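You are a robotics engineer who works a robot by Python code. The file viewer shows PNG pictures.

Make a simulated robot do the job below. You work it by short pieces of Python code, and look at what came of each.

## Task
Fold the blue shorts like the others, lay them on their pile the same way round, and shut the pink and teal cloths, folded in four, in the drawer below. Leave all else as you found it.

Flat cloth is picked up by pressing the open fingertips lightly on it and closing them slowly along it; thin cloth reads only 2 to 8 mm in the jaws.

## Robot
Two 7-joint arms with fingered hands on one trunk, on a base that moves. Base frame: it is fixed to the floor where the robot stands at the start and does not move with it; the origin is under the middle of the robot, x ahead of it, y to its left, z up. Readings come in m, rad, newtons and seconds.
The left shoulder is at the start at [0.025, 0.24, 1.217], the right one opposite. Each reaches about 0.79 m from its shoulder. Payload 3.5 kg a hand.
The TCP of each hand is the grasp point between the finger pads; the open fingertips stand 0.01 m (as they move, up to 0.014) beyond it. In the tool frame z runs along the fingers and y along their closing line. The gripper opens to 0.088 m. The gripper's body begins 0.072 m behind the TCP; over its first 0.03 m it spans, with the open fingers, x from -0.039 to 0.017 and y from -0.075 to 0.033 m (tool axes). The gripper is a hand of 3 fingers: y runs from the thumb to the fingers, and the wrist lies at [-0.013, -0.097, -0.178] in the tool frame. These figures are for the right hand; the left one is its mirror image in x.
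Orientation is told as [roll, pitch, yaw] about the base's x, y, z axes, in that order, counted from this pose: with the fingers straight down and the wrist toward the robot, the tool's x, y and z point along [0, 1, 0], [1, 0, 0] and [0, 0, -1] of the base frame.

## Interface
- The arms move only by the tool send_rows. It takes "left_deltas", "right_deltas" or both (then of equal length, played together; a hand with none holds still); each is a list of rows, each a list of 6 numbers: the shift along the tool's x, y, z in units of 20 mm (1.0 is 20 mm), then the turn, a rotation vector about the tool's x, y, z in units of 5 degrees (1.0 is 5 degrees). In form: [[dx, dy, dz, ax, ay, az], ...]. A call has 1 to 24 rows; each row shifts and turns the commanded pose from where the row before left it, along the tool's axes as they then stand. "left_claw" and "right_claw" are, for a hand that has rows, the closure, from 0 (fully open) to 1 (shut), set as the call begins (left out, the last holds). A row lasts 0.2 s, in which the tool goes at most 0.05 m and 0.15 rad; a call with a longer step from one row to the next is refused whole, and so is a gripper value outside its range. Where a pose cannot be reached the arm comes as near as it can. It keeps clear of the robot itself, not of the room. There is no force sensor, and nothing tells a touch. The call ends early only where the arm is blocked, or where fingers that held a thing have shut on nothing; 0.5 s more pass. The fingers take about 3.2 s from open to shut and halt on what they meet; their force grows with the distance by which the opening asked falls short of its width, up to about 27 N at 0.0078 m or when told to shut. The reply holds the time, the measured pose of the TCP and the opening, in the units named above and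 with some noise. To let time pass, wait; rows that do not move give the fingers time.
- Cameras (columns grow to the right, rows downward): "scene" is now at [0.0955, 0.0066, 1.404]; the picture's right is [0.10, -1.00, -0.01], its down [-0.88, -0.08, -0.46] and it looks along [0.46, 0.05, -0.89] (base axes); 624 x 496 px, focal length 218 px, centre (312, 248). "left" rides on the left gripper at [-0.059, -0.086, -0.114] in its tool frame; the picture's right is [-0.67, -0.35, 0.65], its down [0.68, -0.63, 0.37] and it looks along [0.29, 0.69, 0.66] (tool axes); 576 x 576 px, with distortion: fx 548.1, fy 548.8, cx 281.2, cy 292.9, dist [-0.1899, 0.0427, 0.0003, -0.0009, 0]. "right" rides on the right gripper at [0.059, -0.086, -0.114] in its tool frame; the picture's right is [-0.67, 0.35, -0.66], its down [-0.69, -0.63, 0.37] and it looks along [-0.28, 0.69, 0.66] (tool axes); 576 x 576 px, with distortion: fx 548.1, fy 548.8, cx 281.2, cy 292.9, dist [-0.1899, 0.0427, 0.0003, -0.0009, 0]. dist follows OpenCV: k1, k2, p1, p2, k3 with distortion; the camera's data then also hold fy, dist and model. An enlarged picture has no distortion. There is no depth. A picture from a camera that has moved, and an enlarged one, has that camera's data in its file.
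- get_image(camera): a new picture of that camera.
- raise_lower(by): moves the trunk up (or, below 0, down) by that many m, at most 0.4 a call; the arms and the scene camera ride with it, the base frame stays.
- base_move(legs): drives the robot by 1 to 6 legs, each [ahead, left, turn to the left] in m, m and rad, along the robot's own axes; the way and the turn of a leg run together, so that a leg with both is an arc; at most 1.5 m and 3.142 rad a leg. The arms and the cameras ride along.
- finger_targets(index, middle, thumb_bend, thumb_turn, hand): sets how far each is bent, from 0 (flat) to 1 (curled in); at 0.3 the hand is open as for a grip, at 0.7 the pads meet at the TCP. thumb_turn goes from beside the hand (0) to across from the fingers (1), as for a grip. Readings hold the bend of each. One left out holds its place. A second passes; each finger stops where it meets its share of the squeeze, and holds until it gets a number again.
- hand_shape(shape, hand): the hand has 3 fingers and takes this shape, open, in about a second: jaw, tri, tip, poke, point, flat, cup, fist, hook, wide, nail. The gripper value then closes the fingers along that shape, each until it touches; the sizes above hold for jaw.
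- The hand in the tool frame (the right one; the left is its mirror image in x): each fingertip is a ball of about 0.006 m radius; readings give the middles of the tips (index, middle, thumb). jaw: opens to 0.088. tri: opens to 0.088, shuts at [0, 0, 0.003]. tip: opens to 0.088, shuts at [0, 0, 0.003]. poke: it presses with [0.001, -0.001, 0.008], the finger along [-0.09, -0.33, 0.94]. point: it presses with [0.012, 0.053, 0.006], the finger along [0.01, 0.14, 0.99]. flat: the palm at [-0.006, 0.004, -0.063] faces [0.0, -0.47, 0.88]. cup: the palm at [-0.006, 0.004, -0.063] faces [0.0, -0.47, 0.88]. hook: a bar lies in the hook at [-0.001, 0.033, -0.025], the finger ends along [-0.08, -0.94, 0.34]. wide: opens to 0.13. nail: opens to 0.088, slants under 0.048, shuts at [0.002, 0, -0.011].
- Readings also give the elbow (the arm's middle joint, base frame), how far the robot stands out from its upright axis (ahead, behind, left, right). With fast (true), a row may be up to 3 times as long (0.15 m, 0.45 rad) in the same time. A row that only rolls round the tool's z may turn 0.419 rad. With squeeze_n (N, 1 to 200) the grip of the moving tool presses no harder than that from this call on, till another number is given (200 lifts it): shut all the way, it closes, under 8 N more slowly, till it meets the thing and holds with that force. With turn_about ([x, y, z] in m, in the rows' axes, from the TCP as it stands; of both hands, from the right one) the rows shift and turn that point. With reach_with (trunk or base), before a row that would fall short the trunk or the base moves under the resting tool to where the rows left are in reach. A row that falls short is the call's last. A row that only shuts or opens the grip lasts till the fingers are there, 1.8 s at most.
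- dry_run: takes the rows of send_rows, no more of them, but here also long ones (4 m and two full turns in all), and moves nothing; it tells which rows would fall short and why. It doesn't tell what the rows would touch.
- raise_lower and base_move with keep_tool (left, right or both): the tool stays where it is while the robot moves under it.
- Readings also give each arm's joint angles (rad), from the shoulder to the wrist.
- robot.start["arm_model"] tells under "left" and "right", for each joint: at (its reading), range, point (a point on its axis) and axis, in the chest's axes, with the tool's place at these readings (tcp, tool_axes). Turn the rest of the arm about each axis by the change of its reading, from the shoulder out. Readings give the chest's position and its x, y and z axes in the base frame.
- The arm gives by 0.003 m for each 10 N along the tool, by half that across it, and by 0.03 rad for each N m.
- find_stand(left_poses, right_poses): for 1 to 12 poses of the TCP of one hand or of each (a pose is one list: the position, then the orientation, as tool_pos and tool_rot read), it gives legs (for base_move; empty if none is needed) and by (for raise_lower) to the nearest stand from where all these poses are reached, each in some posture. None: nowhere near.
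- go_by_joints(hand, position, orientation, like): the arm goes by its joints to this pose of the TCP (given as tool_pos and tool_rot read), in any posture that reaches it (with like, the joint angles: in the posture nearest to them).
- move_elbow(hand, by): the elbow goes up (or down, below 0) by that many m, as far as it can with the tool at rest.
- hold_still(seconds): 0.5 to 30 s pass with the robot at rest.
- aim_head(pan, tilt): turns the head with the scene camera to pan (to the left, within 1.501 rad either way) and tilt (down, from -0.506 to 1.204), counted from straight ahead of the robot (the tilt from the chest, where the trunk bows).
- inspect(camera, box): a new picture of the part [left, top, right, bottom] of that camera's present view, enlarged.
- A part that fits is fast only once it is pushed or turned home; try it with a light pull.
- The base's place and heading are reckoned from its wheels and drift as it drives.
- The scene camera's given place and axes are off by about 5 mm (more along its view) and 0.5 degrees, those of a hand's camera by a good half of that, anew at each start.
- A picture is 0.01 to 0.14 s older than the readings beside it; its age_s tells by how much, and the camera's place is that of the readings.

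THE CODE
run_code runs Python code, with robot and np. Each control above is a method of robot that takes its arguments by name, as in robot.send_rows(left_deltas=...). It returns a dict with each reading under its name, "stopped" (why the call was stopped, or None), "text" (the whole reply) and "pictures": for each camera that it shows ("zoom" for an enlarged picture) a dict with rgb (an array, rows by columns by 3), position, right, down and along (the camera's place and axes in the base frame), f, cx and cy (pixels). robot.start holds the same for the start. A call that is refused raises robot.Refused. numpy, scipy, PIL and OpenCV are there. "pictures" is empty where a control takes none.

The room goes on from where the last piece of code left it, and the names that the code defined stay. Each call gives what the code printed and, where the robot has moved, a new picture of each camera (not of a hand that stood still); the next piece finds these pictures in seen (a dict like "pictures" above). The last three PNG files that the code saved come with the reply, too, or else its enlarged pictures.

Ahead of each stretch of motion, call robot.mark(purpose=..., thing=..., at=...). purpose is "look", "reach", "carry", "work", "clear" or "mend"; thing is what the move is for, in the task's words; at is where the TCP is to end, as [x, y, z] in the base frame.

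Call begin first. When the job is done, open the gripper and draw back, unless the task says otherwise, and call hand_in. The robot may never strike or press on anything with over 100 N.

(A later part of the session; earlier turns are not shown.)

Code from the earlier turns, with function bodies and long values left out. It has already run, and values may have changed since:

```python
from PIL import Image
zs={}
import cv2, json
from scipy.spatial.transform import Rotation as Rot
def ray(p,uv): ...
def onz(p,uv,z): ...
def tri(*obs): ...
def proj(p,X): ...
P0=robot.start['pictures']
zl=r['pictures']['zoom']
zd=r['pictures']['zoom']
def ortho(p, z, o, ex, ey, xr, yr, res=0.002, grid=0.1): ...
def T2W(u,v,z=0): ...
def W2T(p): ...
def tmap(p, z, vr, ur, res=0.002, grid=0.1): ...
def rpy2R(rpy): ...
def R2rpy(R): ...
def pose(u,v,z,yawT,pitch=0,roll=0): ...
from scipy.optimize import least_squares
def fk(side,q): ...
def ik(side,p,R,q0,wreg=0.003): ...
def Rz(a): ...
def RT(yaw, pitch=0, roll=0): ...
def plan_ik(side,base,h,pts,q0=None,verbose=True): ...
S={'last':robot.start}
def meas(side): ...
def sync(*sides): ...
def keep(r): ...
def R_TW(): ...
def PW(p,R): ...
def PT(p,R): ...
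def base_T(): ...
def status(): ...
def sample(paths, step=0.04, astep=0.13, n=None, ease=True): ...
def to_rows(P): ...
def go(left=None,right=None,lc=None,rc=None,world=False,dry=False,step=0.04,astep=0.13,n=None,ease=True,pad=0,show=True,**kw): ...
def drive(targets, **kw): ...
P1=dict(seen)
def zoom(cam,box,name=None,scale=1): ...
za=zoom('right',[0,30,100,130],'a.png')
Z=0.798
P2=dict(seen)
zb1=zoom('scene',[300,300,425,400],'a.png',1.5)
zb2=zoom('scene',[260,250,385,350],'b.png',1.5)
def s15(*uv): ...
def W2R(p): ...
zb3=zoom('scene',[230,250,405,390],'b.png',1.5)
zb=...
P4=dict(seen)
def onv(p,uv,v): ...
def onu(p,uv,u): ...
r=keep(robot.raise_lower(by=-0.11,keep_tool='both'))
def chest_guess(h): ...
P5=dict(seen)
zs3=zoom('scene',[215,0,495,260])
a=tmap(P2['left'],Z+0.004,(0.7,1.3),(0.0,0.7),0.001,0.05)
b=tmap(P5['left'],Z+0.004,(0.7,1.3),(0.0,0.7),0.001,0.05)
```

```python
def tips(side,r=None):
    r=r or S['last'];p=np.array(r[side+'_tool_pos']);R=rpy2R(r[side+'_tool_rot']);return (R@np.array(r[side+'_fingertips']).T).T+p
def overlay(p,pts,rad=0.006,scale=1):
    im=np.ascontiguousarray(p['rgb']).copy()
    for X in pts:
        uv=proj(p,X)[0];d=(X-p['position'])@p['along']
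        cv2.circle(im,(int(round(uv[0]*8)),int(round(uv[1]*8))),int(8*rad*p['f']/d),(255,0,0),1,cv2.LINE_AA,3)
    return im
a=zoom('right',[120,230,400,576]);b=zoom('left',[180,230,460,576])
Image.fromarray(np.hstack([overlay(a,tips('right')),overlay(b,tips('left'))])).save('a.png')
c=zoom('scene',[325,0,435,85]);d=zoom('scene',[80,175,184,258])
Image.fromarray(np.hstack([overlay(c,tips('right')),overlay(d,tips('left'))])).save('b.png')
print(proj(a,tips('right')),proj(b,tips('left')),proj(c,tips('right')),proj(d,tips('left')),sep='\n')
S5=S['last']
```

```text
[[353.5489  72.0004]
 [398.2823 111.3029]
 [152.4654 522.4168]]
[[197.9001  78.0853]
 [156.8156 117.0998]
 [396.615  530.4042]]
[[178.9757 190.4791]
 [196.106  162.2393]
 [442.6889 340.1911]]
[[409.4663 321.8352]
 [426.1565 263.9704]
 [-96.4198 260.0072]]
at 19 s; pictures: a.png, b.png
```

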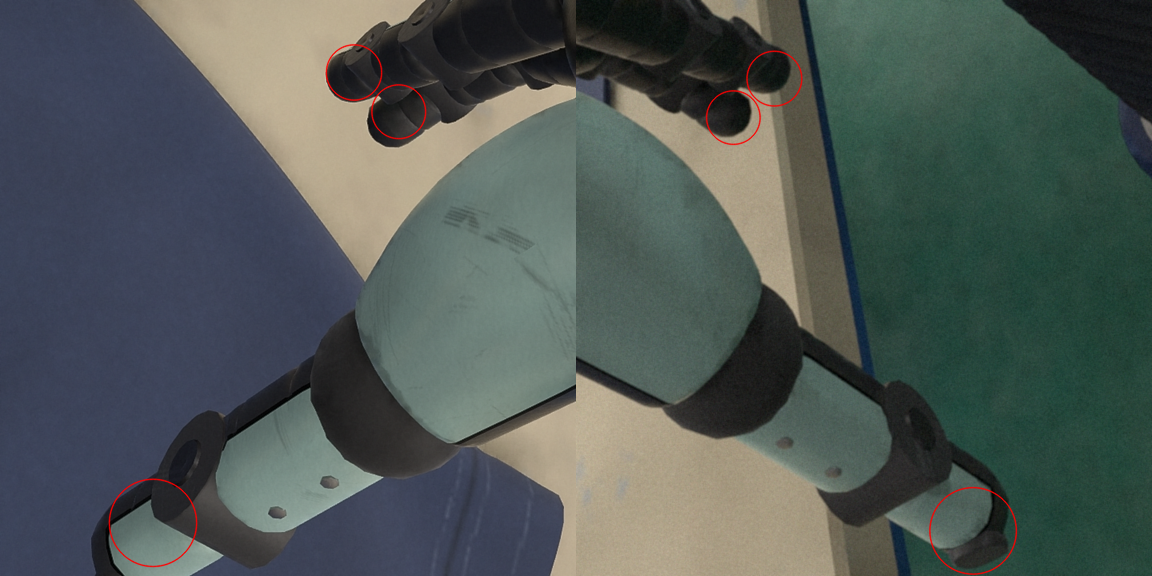

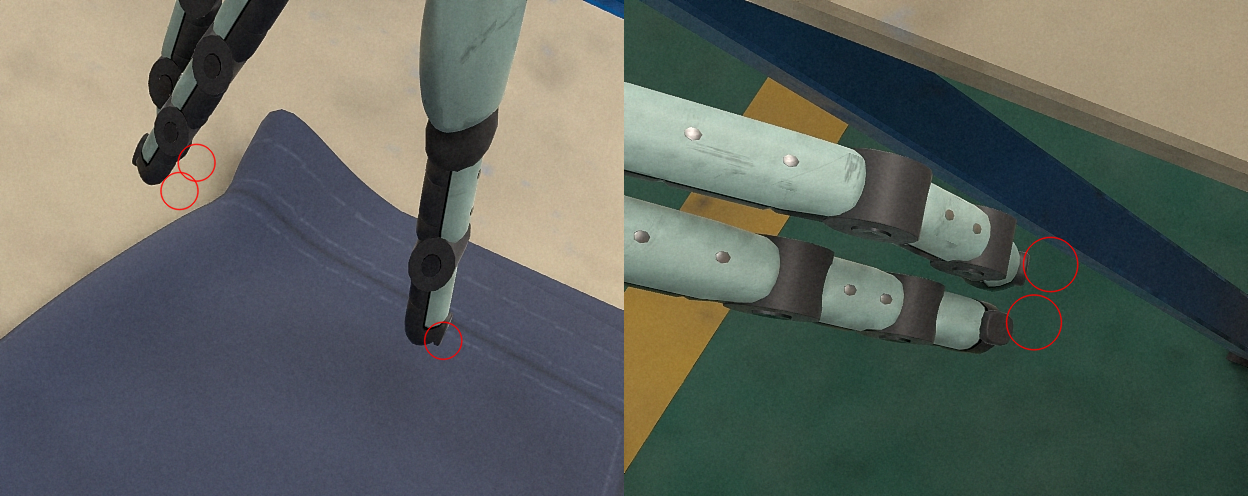

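```python
def applyc(p,x):
    M=np.array([p['right'],p['down'],p['along']],float).T
    M2=M@Rot.from_rotvec(x[3:]).as_matrix();q=dict(p)
    q['position']=np.array(p['position'])+M@x[:3];q['right'],q['down'],q['along']=M2.T;return q
OBS=[ # free points: list of (cam, pic, uv), on-table flag
 ([('scene',zs['cloths'],(210,388)),('scene',zd,(393,266)),('right',P0['right'],(157,123)),('right',za,(105,285)),('left',zb,(301,298))],1),
 ([('scene',zs['cloths'],(62,228)),('scene',zd,(175,31)),('left',zl,(363,170))],1),
 ([('scene',zs['cloths'],(259,124)),('right',P1['right'],(404,77)),('right',P0['right'],(418,11)),],1),
 ([('scene',zs['cloths'],(399,271)),('right',P1['right'],(407,299)),('left',P1['left'],(155,48))],1),
 ([('scene',zd,(141,193)),('left',P0['left'],(230,185))],0),
 ([('scene',zd,(213,281)),('left',P0['left'],(331,167)),('left',P1['left'],(303,325))],0),
 ([('scene',zs['shorts'],(185,285)),('left',zl,(75,275))],0),
 ([('scene',zb1,s15(768,140)),('scene',zb2,s15(625,105)),('left',P4['left'],(181,127))],0),
 ([('scene',zb2,s15(797,163)),('scene',zb3,s15(766,68)),('left',P4['left'],(181,85))],0),
 ([('scene',P5['scene'],(379,224)),('left',P5['left'],(162,137))],0),
]
zb=None
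tr,tl=tips('right',S5),tips('left',S5)
FIX=[('scene',c,(153,168),tr[0],0.0015),('scene',c,(426,329),tr[2],0.002),('scene',d,(985,325),tl[0],0.002),('scene',d,(1002,268),tl[1],0.002),
     ('right',a,(351,77),tr[0],0.001),('right',a,(391,122),tr[1],0.001),('left',b,(191,70),tl[0],0.001),('left',b,(152,114),tl[1],0.001)]
FIX[2]=('scene',d,(985-624,325),tl[0],0.002);FIX[3]=('scene',d,(1002-624,268),tl[1],0.002)
# zb was overwritten in a loop above: keep only observations whose picture belongs to the named camera
OBS[0]=(OBS[0][0][:4]+[('left',P1['left'],(252.2,97.7))],1)
cams=['scene','right','left']
def bundle():
    X0=[tri(*[(p,uv) for _,p,uv in o])[0] for o,_ in OBS]
    def f(x):
        cx={k:x[6*i:6*i+6] for i,k in enumerate(cams)};res=[]
        res+=list(cx['scene']/[0.005,0.005,0.008,0.009,0.009,0.009])
        for k in ('right','left'):res+=list(cx[k]/[0.0028,0.0028,0.004,0.005,0.005,0.005])
        for j,(o,flag) in enumerate(OBS):
            X=x[19+3*j:22+3*j]
            for k,p,uv in o:
                oo,dd=ray(applyc(p,cx[k]),uv);res+=list(np.cross(X-oo,dd)/(0.0007+0.001*np.linalg.norm(X-oo)))
            if flag:res.append((X[2]-x[18])/0.0007)
        for k,p,uv,X,s_ in FIX:
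            oo,dd=ray(applyc(p,cx[k]),uv);res+=list(np.cross(X-oo,dd)/s_)
        return np.array(res)
    s_=least_squares(f,np.r_[np.zeros(18),0.8,np.ravel(X0)],loss='soft_l1')
    cov=np.linalg.inv(s_.jac.T@s_.jac)
    print('cost',s_.cost,'cloth z',s_.x[18],'+-',np.sqrt(cov[18,18]),'max res',np.abs(s_.fun).max())
    print([W2T(x) for x in s_.x[19:].reshape(-1,3)])
    return {k:s_.x[6*i:6*i+6] for i,k in enumerate(cams)}
CAL=bundle();print(CAL)
def fx(p,cam='scene'): return applyc(p,CAL[cam])
a_=tmap(fx(zs3),Z+0.006,(0.7,1.3),(0.0,0.7),0.001,0.05);b_=tmap(fx(P5['right'],'right'),Z+0.006,(0.7,1.3),(0.0,0.7),0.001,0.05)
Image.fromarray(np.hstack([a_,b_])).save('a.png')
```

```text
cost 7.9009682242678485 cloth z 0.8009995521137331 +- 0.0019809465147101893 max res 1.437177425442674
[array([0.0449, 0.0972, 0.8011]), array([0.0481, 0.3982, 0.8011]), array([0.3986, 0.3978, 0.801 ]), array([0.3496, 0.0897, 0.8008]), array([-0.0303,  0.353 ,  0.6695]), array([-0.0321,  0.2281,  0.6716]), array([0.1126, 0.7707, 0.8056]), array([0.108 , 0.8594, 0.8034]), array([0.1072, 0.7909, 0.8047]), array([0.1082, 0.8586, 0.8037])]
{'scene': array([ 0.0015, -0.0021,  0.0057, -0.0041,  0.0129,  0.0053]), 'right': array([ 0.0008, -0.0016,  0.0015,  0.0003,  0.0016, -0.0005]), 'left': array([ 0.0014,  0.0017, -0.0016,  0.0043,  0.0001,  0.0008])}
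at 19 s; pictures: a.png
```

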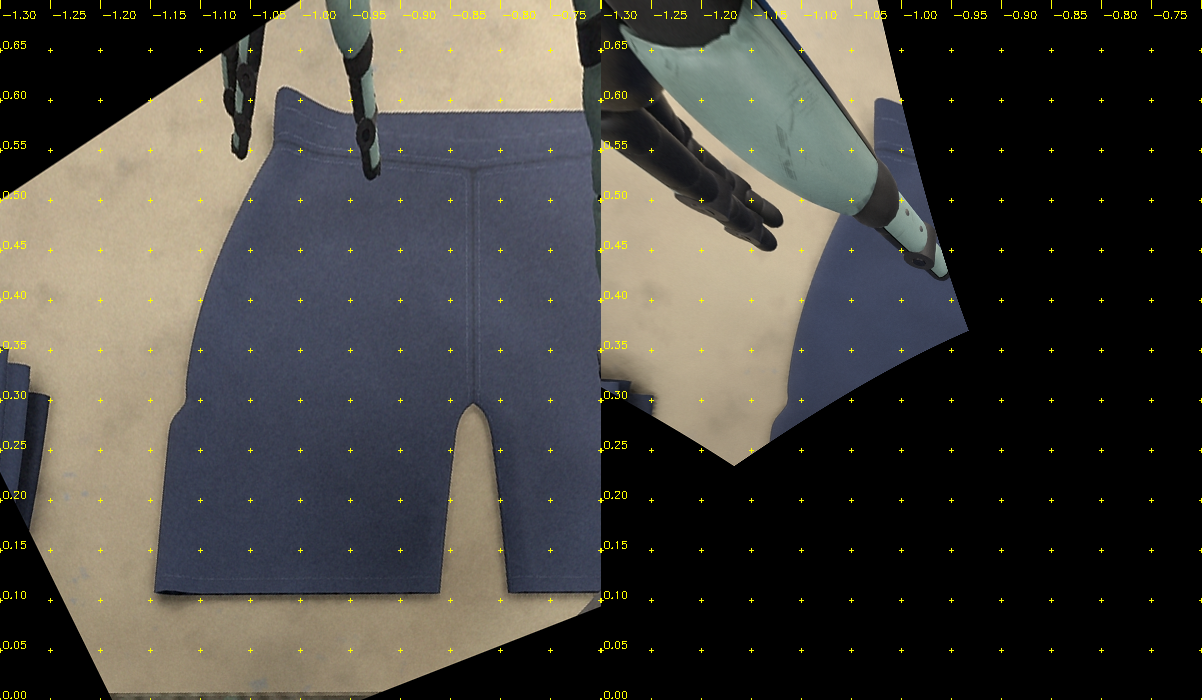

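```python
Z=0.7995
GL=((0.142,1.111,0.835),RT(-90));GR=((0.527,1.003,0.84),RT(75))
r=go(left=[((0.09,1.14,0.875),RT(-86)),GL,((0.142,1.08,0.81),RT(-90)),((0.145,0.99,0.975),RT(-95))],right=[((0.49,1.0,0.875),RT(76)),GR,((0.519,0.973,0.81),RT(75)),((0.517,0.925,0.90),RT(75))],dry=True)
q=plan_ik('right',(-0.237,0.875,45.2),-0.18,[GR,((0.527,1.003,0.81),RT(75)),((0.517,0.925,0.90),RT(75))],np.array(S['last']['right_joint angles']))
q=plan_ik('right',(-0.225,0.515,57),-0.18,[((0.517,0.725,0.90),RT(87)),((0.517,0.69,0.825),RT(90))],q)
q=plan_ik('left',(-0.237,0.875,45.2),-0.18,[GL,((0.142,1.08,0.81),RT(-90)),((0.145,0.99,0.975),RT(-95))],np.array(S['last']['left_joint angles']))
q=plan_ik('left',(-0.225,0.515,57),-0.18,[((0.145,0.71,0.975),RT(-83)),((0.142,0.58,0.825),RT(-90))],q)
```

```text
15 rows: every row is in reach
left fingertips at the last pose, as now bent (base frame): [[1.167, 0.386, 0.972], [1.175, 0.374, 0.971], [1.251, 0.44, 0.973]]
right fingertips at the last pose, as now bent (base frame): [[1.446, 0.112, 0.897], [1.453, 0.1, 0.896], [1.36, 0.065, 0.898]]
right [0.527 1.003 0.84 ] err 0.0001 q [ 0.92  0.89  0.23  1.2   1.65 -1.89 -0.02] sh [0.01 0.79 1.03] elb [0.29 0.78 0.9 ] wr [0.51 0.91 1.02]
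right [0.527 1.003 0.81 ] err 0.0000 q [ 0.88  0.85  0.24  1.19  1.6  -1.82 -0.09] sh [0.01 0.79 1.03] elb [0.28 0.78 0.89] wr [0.51 0.91 0.99]
right [0.517 0.925 0.9  ] err 0.0000 q [ 0.78  1.11  0.32  1.33  1.95 -2.02  0.09] sh [0.01 0.79 1.03] elb [0.29 0.71 0.93] wr [0.5  0.83 1.08]
right [0.517 0.725 0.9  ] err 0.0000 q [ 0.86  1.1   0.29  1.23  1.92 -2.02  0.04] sh [0.04 0.48 1.03] elb [0.32 0.47 0.94] wr [0.52 0.63 1.08]
right [0.517 0.69  0.825] err 0.0000 q [ 0.66  1.01  0.41  1.25  1.87 -1.96 -0.16] sh [0.03 0.48 1.03] elb [0.31 0.45 0.9 ] wr [0.53 0.59 1.  ]
left [0.142 1.111 0.835] err 0.0001 q [ 1.44  0.24 -0.8   1.42  2.26 -1.97 -0.36] sh [-0.32  1.13  1.04] elb [-0.1   1.3   0.92] wr [0.15 1.21 1.01]
left [0.142 1.08  0.81 ] err 0.0000 q [ 1.39  0.18 -0.83  1.43  2.16 -1.92 -0.36] sh [-0.32  1.13  1.04] elb [-0.1   1.28  0.91] wr [0.15 1.18 0.99]
left [0.145 0.99  0.975] err 0.0000 q [ 1.83  0.06 -0.77  1.33  2.45 -1.96 -0.13] sh [-0.32  1.13  1.04] elb [-0.04  1.24  1.03] wr [0.17 1.09 1.15]
left [0.145 0.71  0.975] err 0.0000 q [ 1.87  0.02 -0.76  1.21  2.45 -1.98 -0.18] sh [-0.35  0.74  1.04] elb [-0.1   0.9   1.03] wr [0.15 0.81 1.15]
left [0.142 0.58  0.825] err 0.0000 q [ 1.61 -0.28 -1.    1.2   2.07 -1.71 -0.36] sh [-0.36  0.74  1.04] elb [-0.08  0.83  0.94] wr [0.15 0.68 1.  ]
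at 19 s; pictures: scene
```

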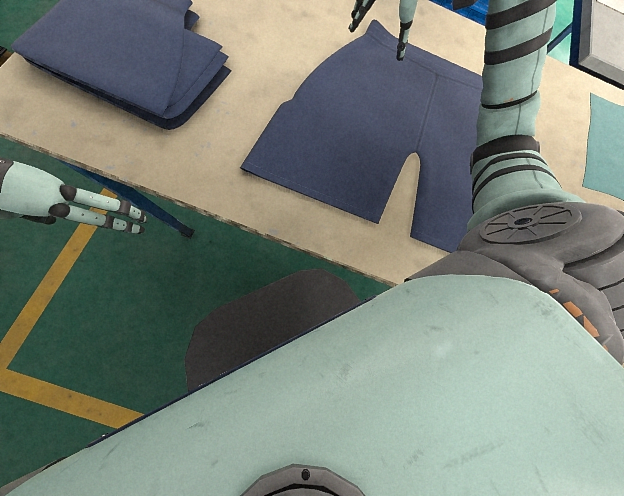

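```python
robot.mark(purpose='reach',thing='blue shorts',at=[float(x) for x in T2W(*GL[0])])
r=go(left=[((0.09,1.14,0.875),RT(-86)),GL],right=[((0.49,1.0,0.875),RT(76)),GR],lc=0.25,rc=0.25)
def tipsT(side): return np.array([W2T(x) for x in tips(side)])
print(r['left_fingertips'],r['right_fingertips'],r['left_bend'],r['right_bend']);print(tipsT('left'),tipsT('right'))
```

```text
left T [0.1427 1.112  0.8343] cmd [0.142 1.111 0.835] rpy [ -0.2  -0.1 -89.9] w 0.066 elbow [-0.105  1.304  0.929] q [1.457, 0.26, -0.812, 1.431, 2.276, -1.955, -0.363]
right T [0.5271 1.0038 0.839 ] cmd [0.527 1.003 0.84 ] rpy [ 0.2 -0.1 75.1] w 0.0671 elbow [0.282 0.785 0.895] q [0.935, 0.84, 0.312, 1.223, 1.616, -1.969, 0.002]
base [-0.2367  0.8754 45.2612] chest [-0.1936  0.9156  1.0361] t 21.3 trunk [-0.123, 0.331]
[[-0.0047, 0.0389, 0.0027], [0.0091, 0.0394, 0.0043], [-0.0004, -0.0409, 0.0023]] [[0.0055, 0.0393, 0.0027], [-0.0099, 0.0406, 0.0048], [-0.0005, -0.0399, 0.0024]] [0.4, 0.39, 0.41, 0.99] [0.4, 0.39, 0.4, 0.99]
[[0.1381 1.0731 0.8317]
 [0.1519 1.0726 0.83  ]
 [0.1423 1.1529 0.8319]] [[0.5319 1.0432 0.8364]
 [0.5471 1.0405 0.8342]
 [0.5173 0.9651 0.8365]]
at 21 s; pictures: scene, right, left
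```

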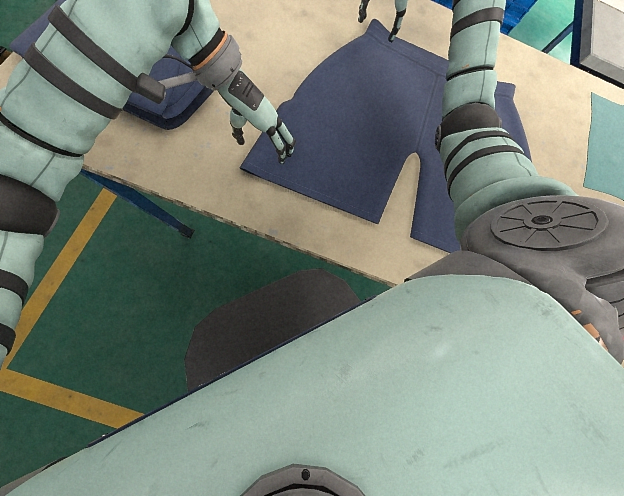

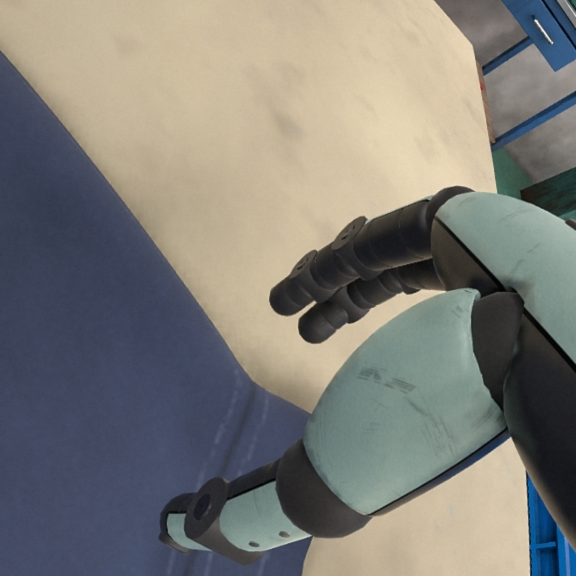

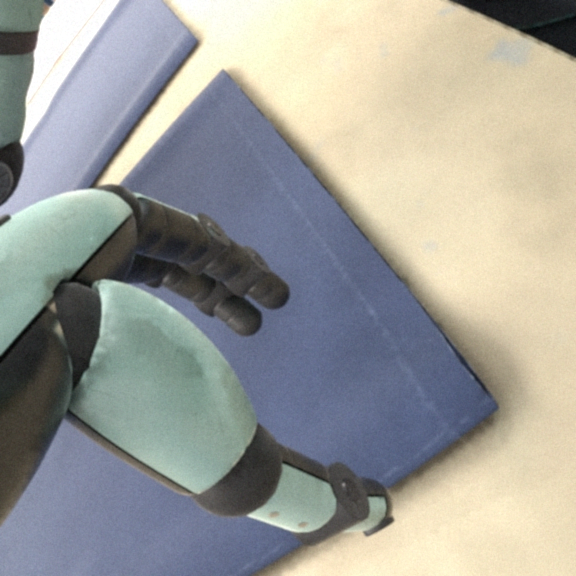

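```python
P6=dict(seen)
z6=zoom('scene',[215,110,320,195],'a.png')
print('hem corner',W2T(tri((fx(P6['left'],'left'),(498,407)),(fx(P2['left'],'left'),(291,129)))[0]),W2T(onz(fx(P6['left'],'left'),(498,407),0.808)))
print('hem Li',[ (W2T(x[0]),x[1]) for x in [tri((fx(P6['left'],'left'),(224,69)),(fx(P5['left'],'left'),(162,137)),(fx(P5['scene']),(379,224)))]])
for uv in [(440,455),(395,483),(300,547)]: print('L edge',W2T(onz(fx(P6['left'],'left'),uv,0.807)))
for uv in [(170,270),(210,320),(250,380),(305,410)]: print('R edge',W2T(onz(fx(P6['right'],'right'),uv,0.807)))
print(W2T(tri((fx(P6['right'],'right'),(250,380)),(fx(c),(229,192)))[0]))
```

```text
hem corner [0.1061 1.1411 0.8069] [0.1059 1.1421 0.808 ]
hem Li [(array([0.1078, 0.8588, 0.8031]), [0.0015102104955330507, 0.0009877322505666532, 0.0006245960268729601])]
L edge [0.1269 1.1417 0.807 ]
L edge [0.1427 1.1399 0.807 ]
L edge [0.1813 1.1378 0.807 ]
R edge [0.5023 1.0496 0.807 ]
R edge [0.5226 1.0403 0.807 ]
R edge [0.5444 1.027  0.807 ]
R edge [0.5717 1.0272 0.807 ]
[0.5416 1.0245 0.8119]
at 21 s; pictures: a.png
```

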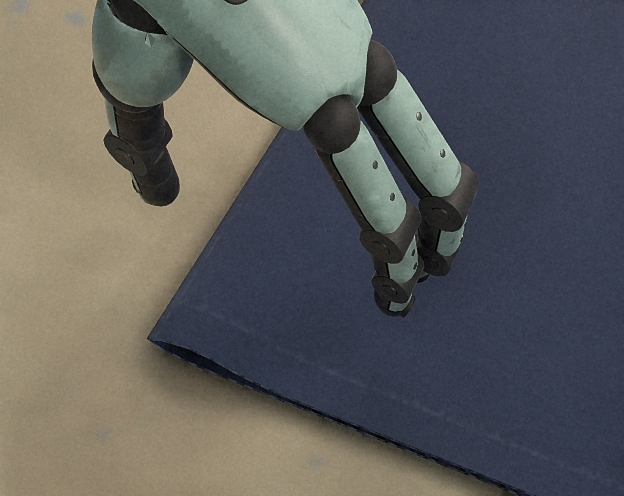

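```python
robot.mark(purpose='reach',thing='blue shorts',at=[float(x) for x in T2W(0.142,1.109,0.809)])
r=go(left=[((0.142,1.109,0.8095),RT(-90))],right=[((0.527,1.002,0.8095),RT(75))],step=0.008)
print(r['left_fingertips'],r['right_fingertips'],r['left_bend'],r['right_bend']);print(tipsT('left'),tipsT('right'))
z6=zoom('scene',[215,110,320,195],'a.png');z7=zoom('scene',[325,0,430,85],'b.png')
```

```text
left T [0.1421 1.1094 0.8112] cmd [0.142  1.109  0.8095] rpy [ -0.1  -0.5 -89.9] w 0.0653 elbow [-0.11   1.298  0.913] q [1.407, 0.241, -0.82, 1.417, 2.222, -1.932, -0.408]
right T [0.5266 1.0024 0.8105] cmd [0.527  1.002  0.8095] rpy [ 0.1  0.  75.2] w 0.0669 elbow [0.274 0.783 0.882] q [0.895, 0.808, 0.318, 1.206, 1.566, -1.899, -0.072]
base [-0.2367  0.8754 45.2612] chest [-0.1951  0.9153  1.0364] t 22.8 trunk [-0.123, 0.331]
[[-0.0047, 0.0389, 0.0027], [0.0085, 0.0396, 0.0028], [-0.0004, -0.0409, 0.0023]] [[0.0055, 0.0393, 0.0027], [-0.0092, 0.0387, 0.005], [-0.0005, -0.0399, 0.0024]] [0.4, 0.4, 0.41, 0.99] [0.4, 0.39, 0.4, 0.99]
[[0.1374 1.0705 0.8089]
 [0.1506 1.0698 0.8087]
 [0.1416 1.1503 0.8085]] [[0.5313 1.0419 0.8078]
 [0.5454 1.0375 0.8055]
 [0.5169 0.9637 0.8081]]
at 23 s; pictures: scene, right, left, a.png, b.png
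```

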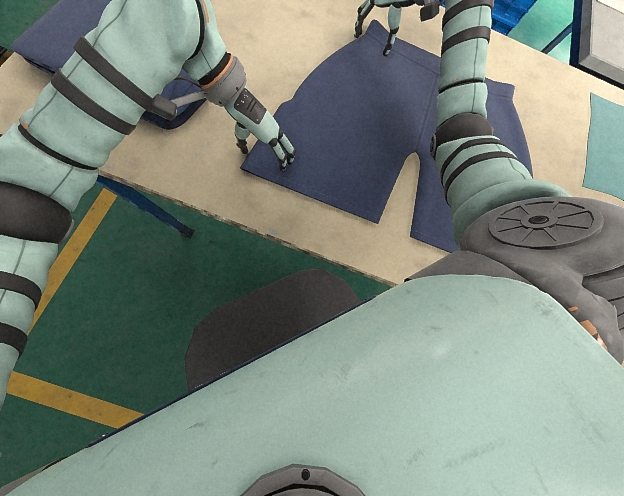

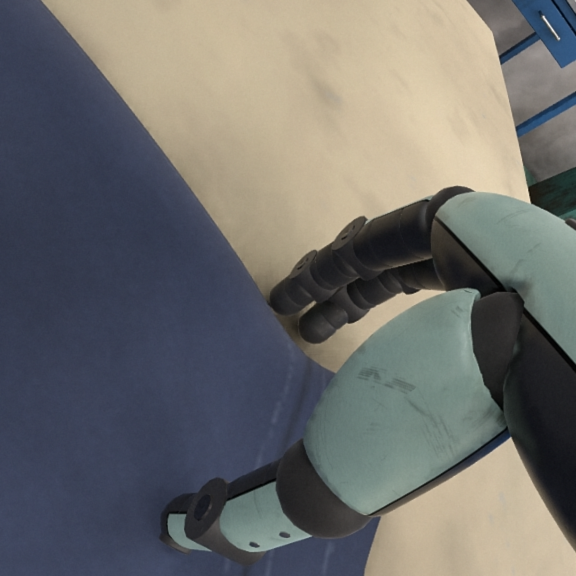

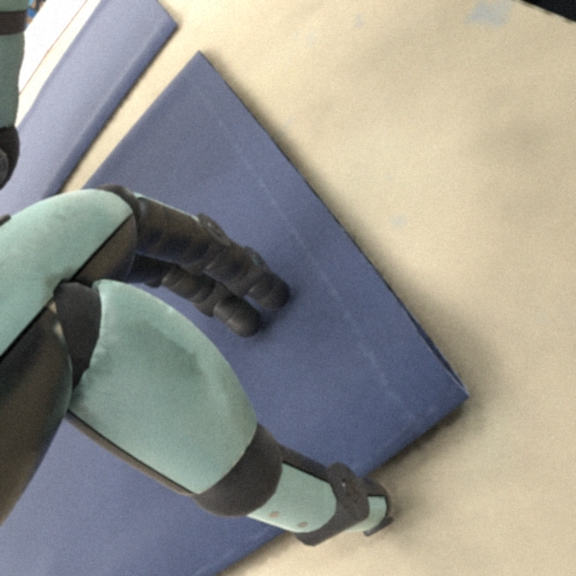

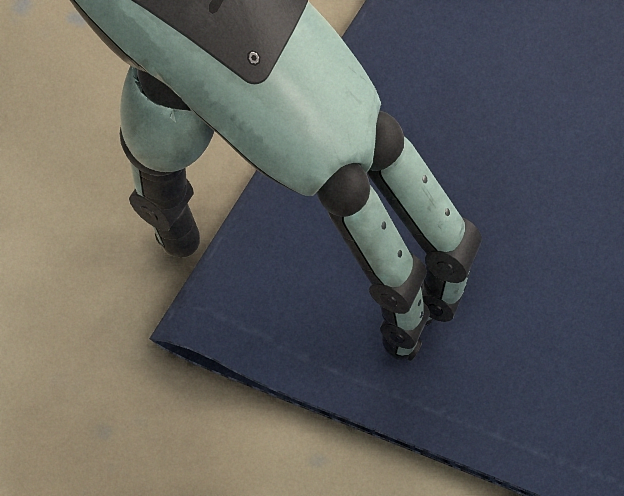

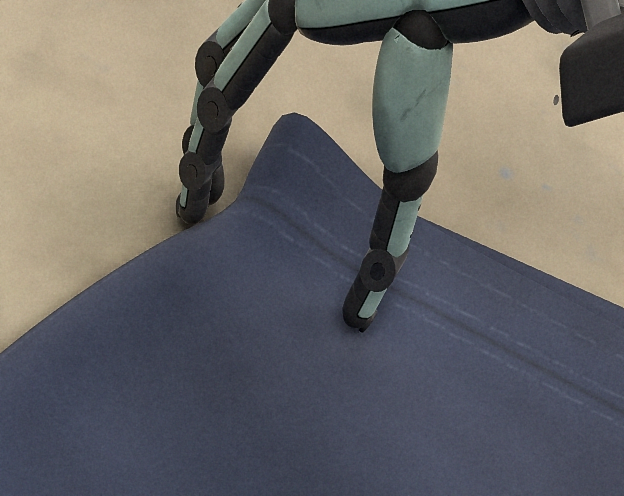

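```python
robot.mark(purpose='work',thing='blue shorts',at=[float(x) for x in T2W(0.142,1.082,0.809)])
r=go(left=[((0.142,1.082,0.809),RT(-90))],right=[((0.520,0.976,0.809),RT(75))],n=11,ease=False,pad=4,lc=1.0,rc=1.0)
print(r['left_fingertips'],r['right_fingertips'],r['left_bend'],r['right_bend']);print(tipsT('left'),tipsT('right'))
z6=zoom('scene',[215,100,340,200],'a.png');z7=zoom('scene',[325,0,440,92],'b.png')
```

```text
left T [0.142  1.0815 0.8114] cmd [0.142 1.082 0.809] rpy [ -0.1  -0.3 -89.9] w 0.0 elbow [-0.101  1.287  0.911] q [1.414, 0.199, -0.845, 1.438, 2.182, -1.895, -0.372]
right T [0.5194 0.9771 0.8116] cmd [0.52  0.976 0.809] rpy [ 0.1 -0.1 75.1] w 0.0 elbow [0.27  0.762 0.875] q [0.819, 0.838, 0.353, 1.281, 1.628, -1.93, -0.045]
base [-0.2367  0.8754 45.2612] chest [-0.1956  0.9144  1.0363] t 26.2 trunk [-0.123, 0.331]
[[-0.0041, 0.007, 0.0034], [0.0095, 0.006, 0.0031], [0.0015, -0.0074, 0.0022]] [[0.0054, 0.0008, 0.0033], [-0.0102, 0.0018, 0.0043], [-0.0002, -0.0121, 0.0028]] [0.7, 0.7, 0.7, 1.0] [0.71, 0.71, 0.66, 1.0]
[[0.1379 1.0745 0.808 ]
 [0.1515 1.0755 0.8083]
 [0.1434 1.0889 0.8092]] [[0.5143 0.9793 0.8083]
 [0.5297 0.9762 0.8073]
 [0.5164 0.9654 0.8088]]
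at 26 s; pictures: scene, right, left, a.png, b.png
```

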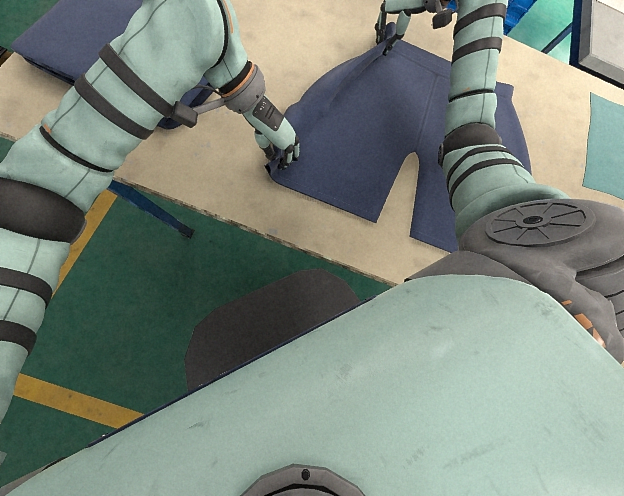

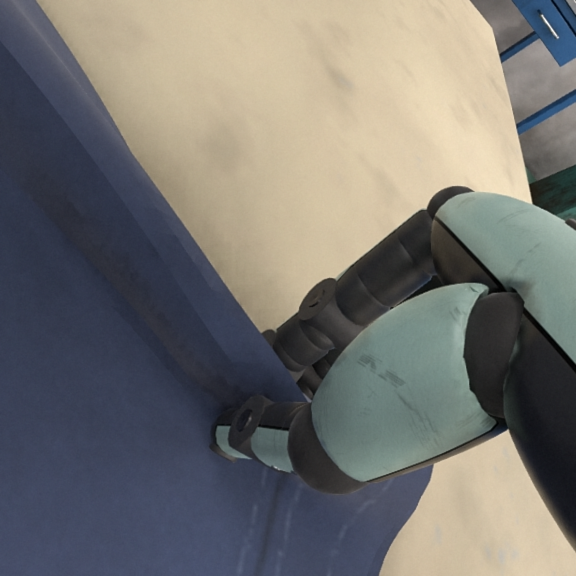

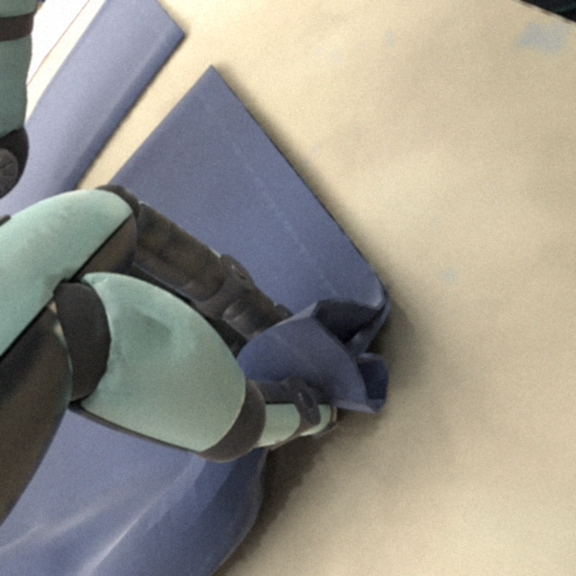

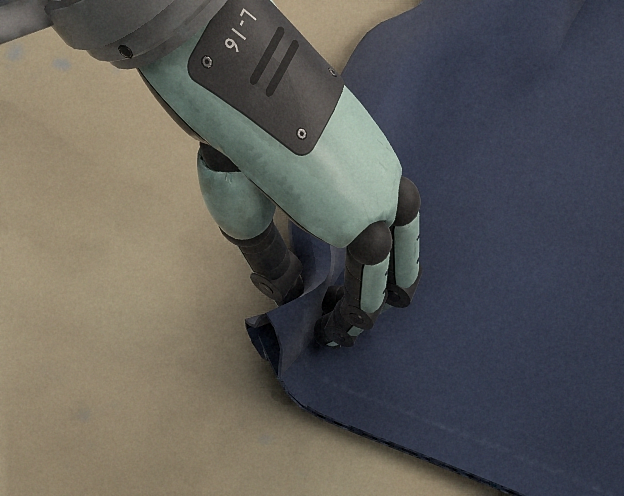

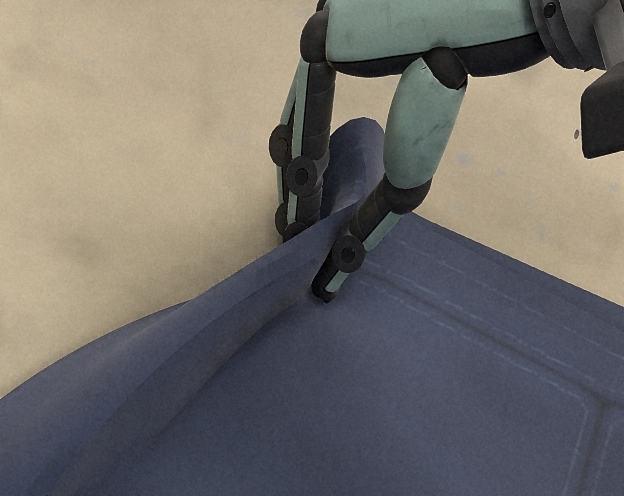

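```python
robot.mark(purpose='work',thing='blue shorts',at=[float(x) for x in T2W(0.146,0.985,0.97)])
r=go(left=[((0.144,1.06,0.88),RT(-92)),((0.146,0.985,0.97),RT(-95))],right=[((0.518,0.96,0.85),RT(76)),((0.516,0.925,0.897),RT(77))],step=0.022)
print(r['left_fingertips'],r['right_fingertips'],r['left_bend'],r['right_bend'])
```

```text
left T [0.1464 0.985  0.9701] cmd [0.146 0.985 0.97 ] rpy [ -0.2   0.  -95.1] w 0.0 elbow [-0.042  1.241  1.031] q [1.843, 0.066, -0.799, 1.342, 2.452, -1.927, -0.141]
right T [0.5161 0.9257 0.8967] cmd [0.516 0.925 0.897] rpy [ 0.3  0.  76.6] w 0.0 elbow [0.285 0.722 0.922] q [0.815, 1.04, 0.391, 1.333, 1.939, -2.143, 0.126]
base [-0.2367  0.8754 45.2612] chest [-0.1934  0.9145  1.0367] t 29.1 trunk [-0.123, 0.331]
[[-0.0051, 0.0058, 0.0029], [0.0109, 0.0037, 0.0029], [0.0016, -0.0066, 0.0029]] [[0.0054, 0.0008, 0.0033], [-0.0102, 0.0018, 0.0043], [-0.0011, -0.0118, 0.0028]] [0.7, 0.7, 0.7, 1.0] [0.71, 0.71, 0.66, 1.0]
at 29 s; pictures: scene, right, left
```

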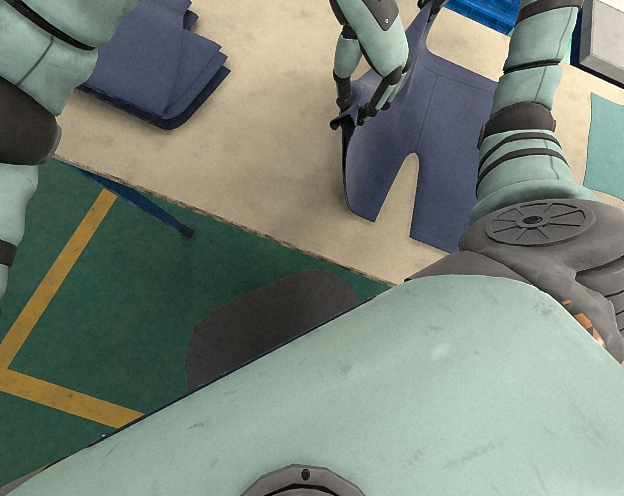

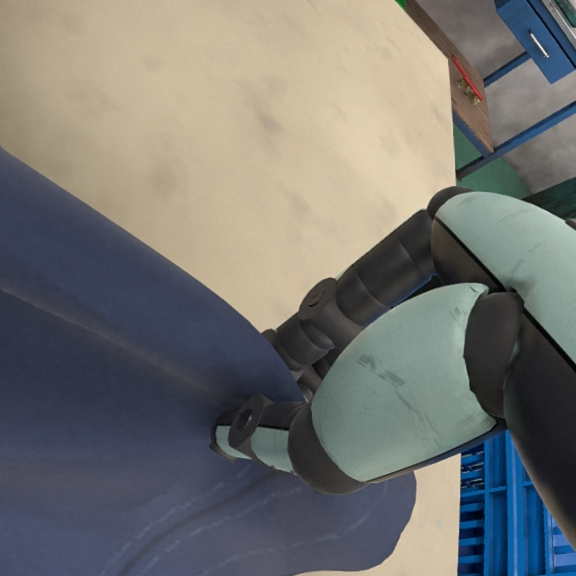

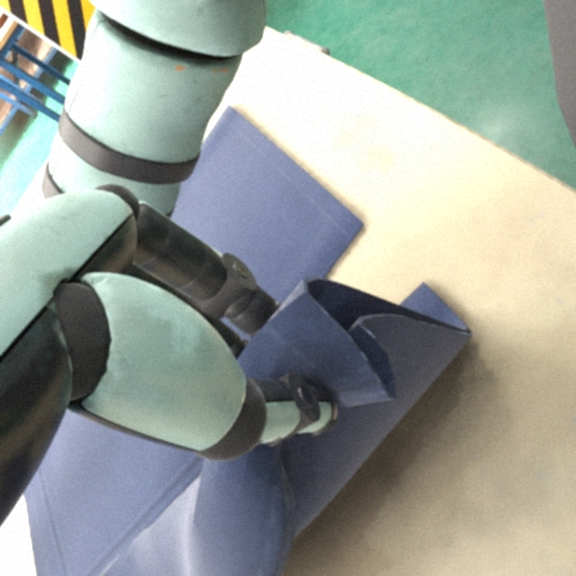

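```python
def ride(p,b0,b1):
    d=Rz(np.radians(b1[2]-b0[2]))@(np.array(p)-[b0[0],b0[1],0]);return d+[b1[0],b1[1],0]
b0=base_T();b1=(-0.231,0.52,b0[2]+11.5)
Lh=(0.160,0.96,0.995);Rh=(0.523,0.925,0.897)
print(ride(Lh,b0,b1),ride(Rh,b0,b1))
robot.mark(purpose='work',thing='blue shorts',at=[float(x) for x in T2W(*ride(Lh,b0,b1))])
r=go(left=[(Lh,RT(-97))],right=[(Rh,RT(77))],step=0.02,show=False)
r=drive([b1])
```

```text
[0.1409 0.682  0.995 ] [0.5036 0.72   0.897 ]
legs [[-0.273 -0.228  0.201]]
left T [0.1403 0.6777 0.9948] cmd [0.1403 0.6777 0.9948] rpy [ -0.2   0.1 -85.5] w 0.0 elbow [-0.096  0.884  1.057] q [1.955, -0.012, -0.777, 1.183, 2.503, -1.957, -0.176]
right T [0.5031 0.716  0.8962] cmd [0.5031 0.716  0.8962] rpy [ 0.3  0.1 88.1] w 0.0 elbow [0.312 0.474 0.925] q [0.843, 1.04, 0.382, 1.29, 1.923, -2.14, 0.098]
base [-0.2291  0.5133 57.0068] chest [-0.1971  0.5626  1.0366] t 33.7 trunk [-0.124, 0.331]
at 34 s; pictures: scene, right, left
```

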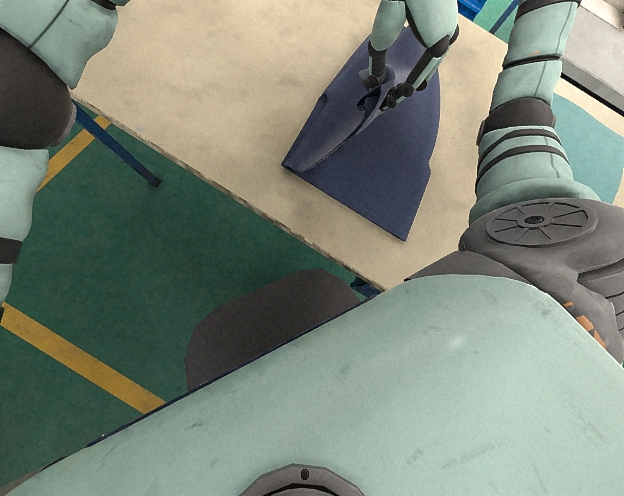

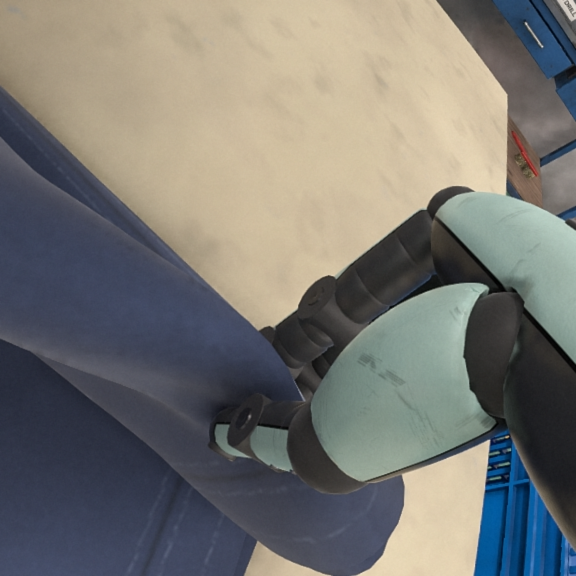

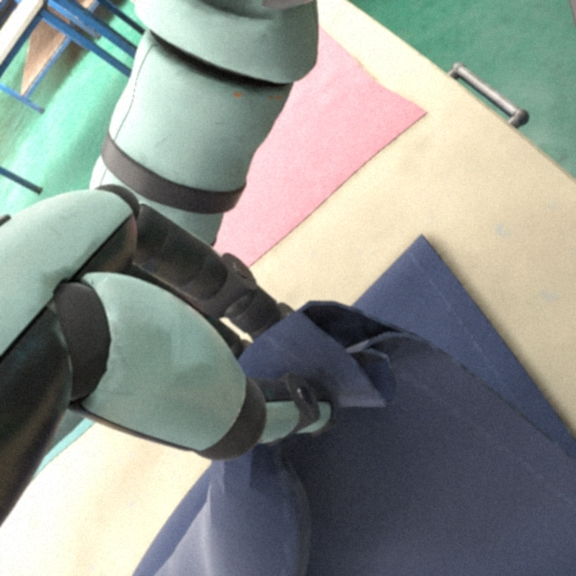

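```python
P7=dict(seen)
z8=zoom('scene',[240,0,500,260],'b.png',1.5)
Image.fromarray(tmap(fx(z8),Z+0.006,(0.4,1.0),(-0.03,0.7),0.001,0.05)).save('a.png')
print('hemRo',W2T(onz(fx(P7['left'],'left'),(422,234),0.807)),W2T(onz(fx(P7['scene']),(405,241),0.807)),'hemRi',W2T(onz(fx(P7['scene']),(281,165),0.804)))
for uv in [(0,87),(100,175),(180,255)]:print(W2T(onz(fx(P7['right'],'right'),uv,0.81)))
```

```text
hemRo [0.1074 0.5049 0.807 ] [0.108  0.5075 0.807 ] hemRi [0.1043 0.7894 0.804 ]
[0.363  0.8097 0.81  ]
[0.4238 0.8129 0.81  ]
[0.4773 0.8107 0.81  ]
at 34 s; pictures: b.png, a.png
```

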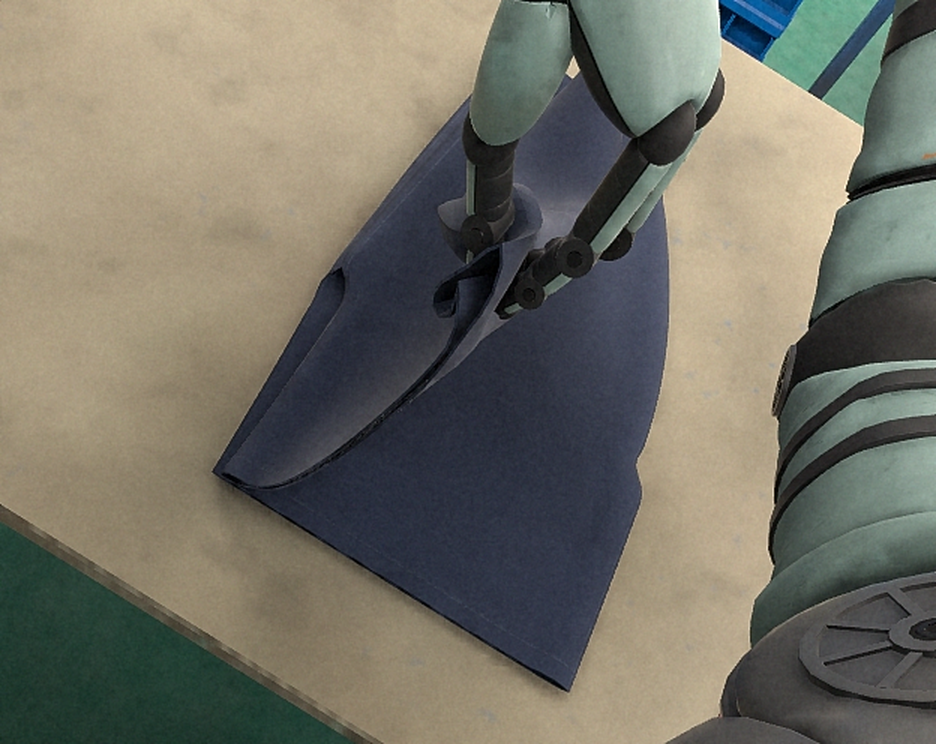

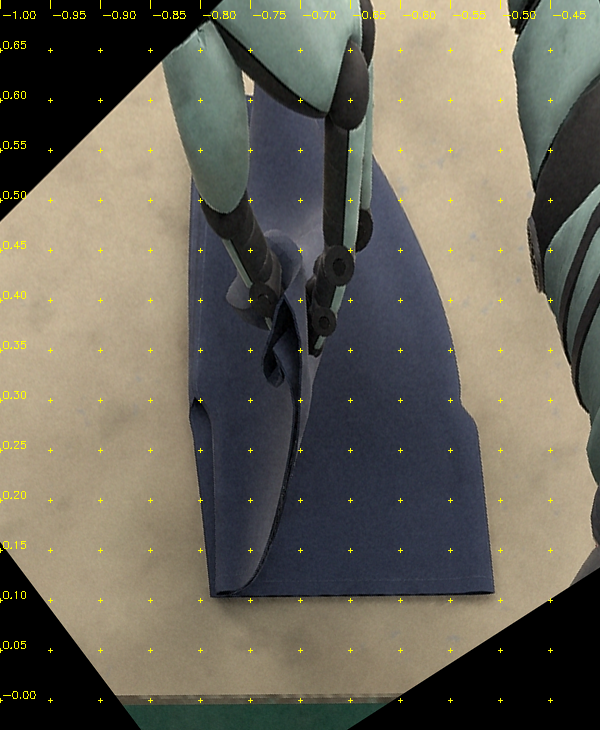

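```python
Lw=[((0.142,0.625,0.91),RT(-88,4)),((0.143,0.582,0.826),RT(-90,10))]
Rw=[((0.511,0.706,0.862),RT(92,-7)),((0.515,0.695,0.828),RT(98,-15))]
r=go(left=Lw,right=Rw,step=0.022,dry=True)
if 'every row is in reach' in r['text']:
    robot.mark(purpose='work',thing='blue shorts',at=[float(x) for x in T2W(*Lw[-1][0])])
    r=go(left=Lw,right=Rw,step=0.022)
    z8=zoom('scene',[240,0,500,260],'b.png',1.5)
    Image.fromarray(tmap(fx(z8),Z+0.010,(0.4,1.0),(-0.03,0.7),0.001,0.05)).save('a.png')
```

```text
11 rows: left hand would fall short: row 5, 6, 7, 8, 9, 10, 11 (row 5: the arm would meet the robot's body; short by 0.011 m and 0.017 rad; no clear posture reaches the last pose from here; it does with the base -0.071 m ahead and -0.071 to the left; it does with the tool turned by [-0.262, 0.017, -0.035] rad about the base axes; with reach_with the robot looks for a place from which the rows are in reach)
left fingertips at the last pose, as now bent (base frame): [[0.892, 0.144, 0.822], [0.904, 0.133, 0.822], [0.906, 0.148, 0.824]]
right fingertips at the last pose, as now bent (base frame): [[1.226, -0.058, 0.826], [1.238, -0.067, 0.825], [1.221, -0.071, 0.822]]
at 34 s; pictures: scene
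```

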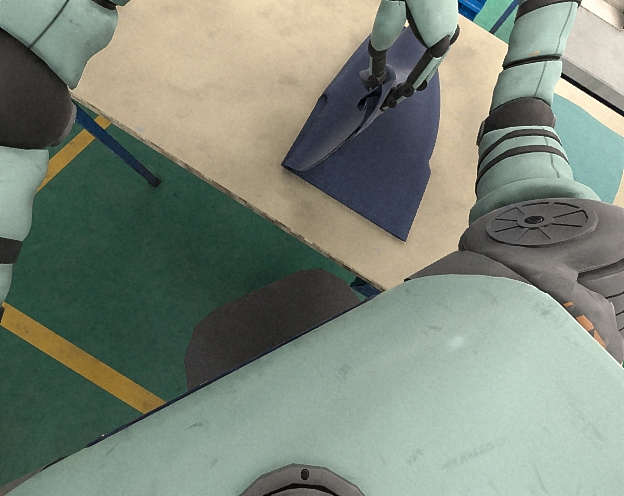

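```python
for yw,pt,rl in [(-90,0,0),(-90,-10,0),(-80,0,0),(-100,0,0),(-90,0,15),(-90,0,-15),(-90,-5,-15),(-70,0,0)]:
    Lw=[((0.142,0.625,0.91),RT((yw-86)/2,pt/2,rl/2)),((0.143,0.582,0.826),RT(yw,pt,rl))]
    print(yw,pt,rl,end=' ');r=go(left=Lw,right=Rw,step=0.022,dry=True)
```

```text
-90 0 0 11 rows: left hand would fall short: row 7, 8, 9, 10, 11 (row 7: the arm would meet the robot's body; short by 0.021 m and 0.0 rad; no clear posture reaches the last pose from here; it does with the base -0.071 m ahead and -0.071 to the left; it does with the tool turned by [-0.192, -0.175, 0.0] rad about the base axes; with reach_with the robot looks for a place from which the rows are in reach)
left fingertips at the last pose, as now bent (base frame): [[0.892, 0.144, 0.823], [0.904, 0.133, 0.823], [0.906, 0.148, 0.823]]
right fingertips at the last pose, as now bent (base frame): [[1.226, -0.058, 0.826], [1.238, -0.067, 0.825], [1.221, -0.071, 0.822]]
-90 -10 0 11 rows: every row is in reach
left fingertips at the last pose, as now bent (base frame): [[0.892, 0.143, 0.824], [0.904, 0.133, 0.824], [0.905, 0.147, 0.822]]
right fingertips at the last pose, as now bent (base frame): [[1.226, -0.058, 0.826], [1.238, -0.067, 0.825], [1.221, -0.071, 0.822]]
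-80 0 0 11 rows: left hand would fall short: row 11 (row 11: the arm would meet the robot's body; short by 0.012 m and 0.0 rad; no clear posture reaches the last pose from here; it does with the base -0.071 m ahead and -0.071 to the left; it does with the tool turned by [-0.157, -0.209, 0.0] rad about the base axes; with reach_with the robot looks for a place from which the rows are in reach)
left fingertips at the last pose, as now bent (base frame): [[0.892, 0.142, 0.823], [0.906, 0.134, 0.823], [0.905, 0.149, 0.823]]
right fingertips at the last pose, as now bent (base frame): [[1.226, -0.058, 0.826], [1.238, -0.067, 0.825], [1.221, -0.071, 0.822]]
-100 0 0 11 rows: left hand would fall short: row 5, 6, 7, 8, 9, 10, 11 (row 5: the arm would meet the robot's body; short by 0.011 m and 0.017 rad; no clear posture reaches the last pose from here; it does with the base -0.071 m ahead and -0.071 to the left; it does with the tool turned by [-0.454, -0.262, 0.0] rad about the base axes; with reach_with the robot looks for a place from which the rows are in reach)
left fingertips at the last pose, as now bent (base frame): [[0.892, 0.145, 0.823], [0.902, 0.132, 0.823], [0.906, 0.146, 0.823]]
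right fingertips at the last pose, as now bent (base frame): [[1.226, -0.058, 0.826], [1.238, -0.067, 0.825], [1.221, -0.071, 0.822]]
-90 0 15 11 rows: every row is in reach
left fingertips at the last pose, as now bent (base frame): [[0.893, 0.143, 0.822], [0.904, 0.132, 0.826], [0.906, 0.147, 0.824]]
right fingertips at the last pose, as now bent (base frame): [[1.226, -0.058, 0.826], [1.238, -0.067, 0.825], [1.221, -0.071, 0.822]]
-90 0 -15 11 rows: left hand would fall short: row 4, 5, 6, 7, 8, 9, 10, 11 (row 4: the arm would meet the robot's body; short by 0.016 m and 0.017 rad; no clear posture reaches the last pose from here; it does with the base -0.071 m ahead and -0.071 to the left; it does with the tool turned by [-0.401, -0.349, 0.0] rad about the base axes; with reach_with the robot looks for a place from which the rows are in reach)
left fingertips at the last pose, as now bent (base frame): [[0.891, 0.144, 0.824], [0.903, 0.134, 0.82], [0.905, 0.148, 0.823]]
right fingertips at the last pose, as now bent (base frame): [[1.226, -0.058, 0.826], [1.238, -0.067, 0.825], [1.221, -0.071, 0.822]]
-90 -5 -15 11 rows: left hand would fall short: row 4, 5, 6, 7, 8, 9, 10, 11 (row 4: the arm would meet the robot's body; short by 0.008 m and 0.017 rad; no clear posture reaches the last pose from here; it does with the base -0.071 m ahead and -0.071 to the left; it does with the tool turned by [-0.401, -0.349, 0.052] rad about the base axes; with reach_with the robot looks for a place from which the rows are in reach)
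left fingertips at the last pose, as now bent (base frame): [[0.891, 0.144, 0.825], [0.903, 0.133, 0.821], [0.905, 0.148, 0.822]]
right fingertips at the last pose, as now bent (base frame): [[1.226, -0.058, 0.826], [1.238, -0.067, 0.825], [1.221, -0.071, 0.822]]
-70 0 0 11 rows: every row is in reach
left fingertips at the last pose, as now bent (base frame): [[0.892, 0.141, 0.823], [0.907, 0.135, 0.823], [0.904, 0.149, 0.823]]
right fingertips at the last pose, as now bent (base frame): [[1.226, -0.058, 0.826], [1.238, -0.067, 0.825], [1.221, -0.071, 0.822]]
at 34 s; pictures: scene
```

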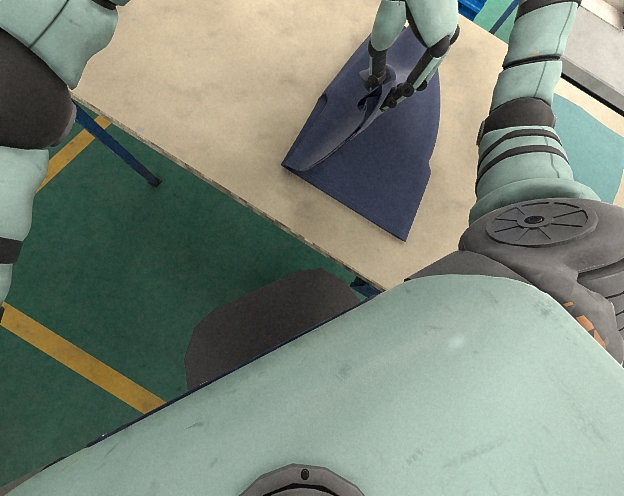

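```python
for yw,pt,rl in [(-84,6,15),(-85,0,15),(-90,0,15)]:
    Lw=[((0.142,0.625,0.91),RT((yw-86)/2,pt/2,rl*0.65)),((0.143,0.582,0.827),RT(yw,pt,rl))]
    r=go(left=Lw,right=Rw,step=0.022,dry=True)
    if 'every row is in reach' in r['text']: break
robot.mark(purpose='work',thing='blue shorts',at=[float(x) for x in T2W(*Lw[-1][0])])
r=go(left=Lw,right=Rw,step=0.022)
z8=zoom('scene',[240,0,500,260],'b.png',1.5)
Image.fromarray(tmap(fx(z8),Z+0.010,(0.4,1.0),(-0.03,0.7),0.001,0.05)).save('a.png')
```

```text
11 rows: every row is in reach
left fingertips at the last pose, as now bent (base frame): [[0.893, 0.142, 0.822], [0.905, 0.133, 0.826], [0.906, 0.148, 0.825]]
right fingertips at the last pose, as now bent (base frame): [[1.226, -0.058, 0.826], [1.238, -0.067, 0.825], [1.221, -0.071, 0.822]]
left T [0.1421 0.5813 0.8279] cmd [0.143 0.582 0.827] rpy [ 14.7   6.  -83.9] w 0.0 elbow [-0.089  0.872  1.032] q [1.934, -0.056, -1.332, 1.508, 1.909, -1.091, -0.332]
right T [0.5145 0.6948 0.8285] cmd [0.515 0.695 0.828] rpy [  0.1 -15.1  98. ] w 0.0 elbow [0.289 0.468 0.877] q [0.724, 0.887, 0.641, 1.143, 1.97, -2.066, -0.374]
base [-0.2291  0.5134 57.0068] chest [-0.1975  0.5621  1.0364] t 36.7 trunk [-0.124, 0.331]
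at 37 s; pictures: scene, right, left, b.png, a.png
```

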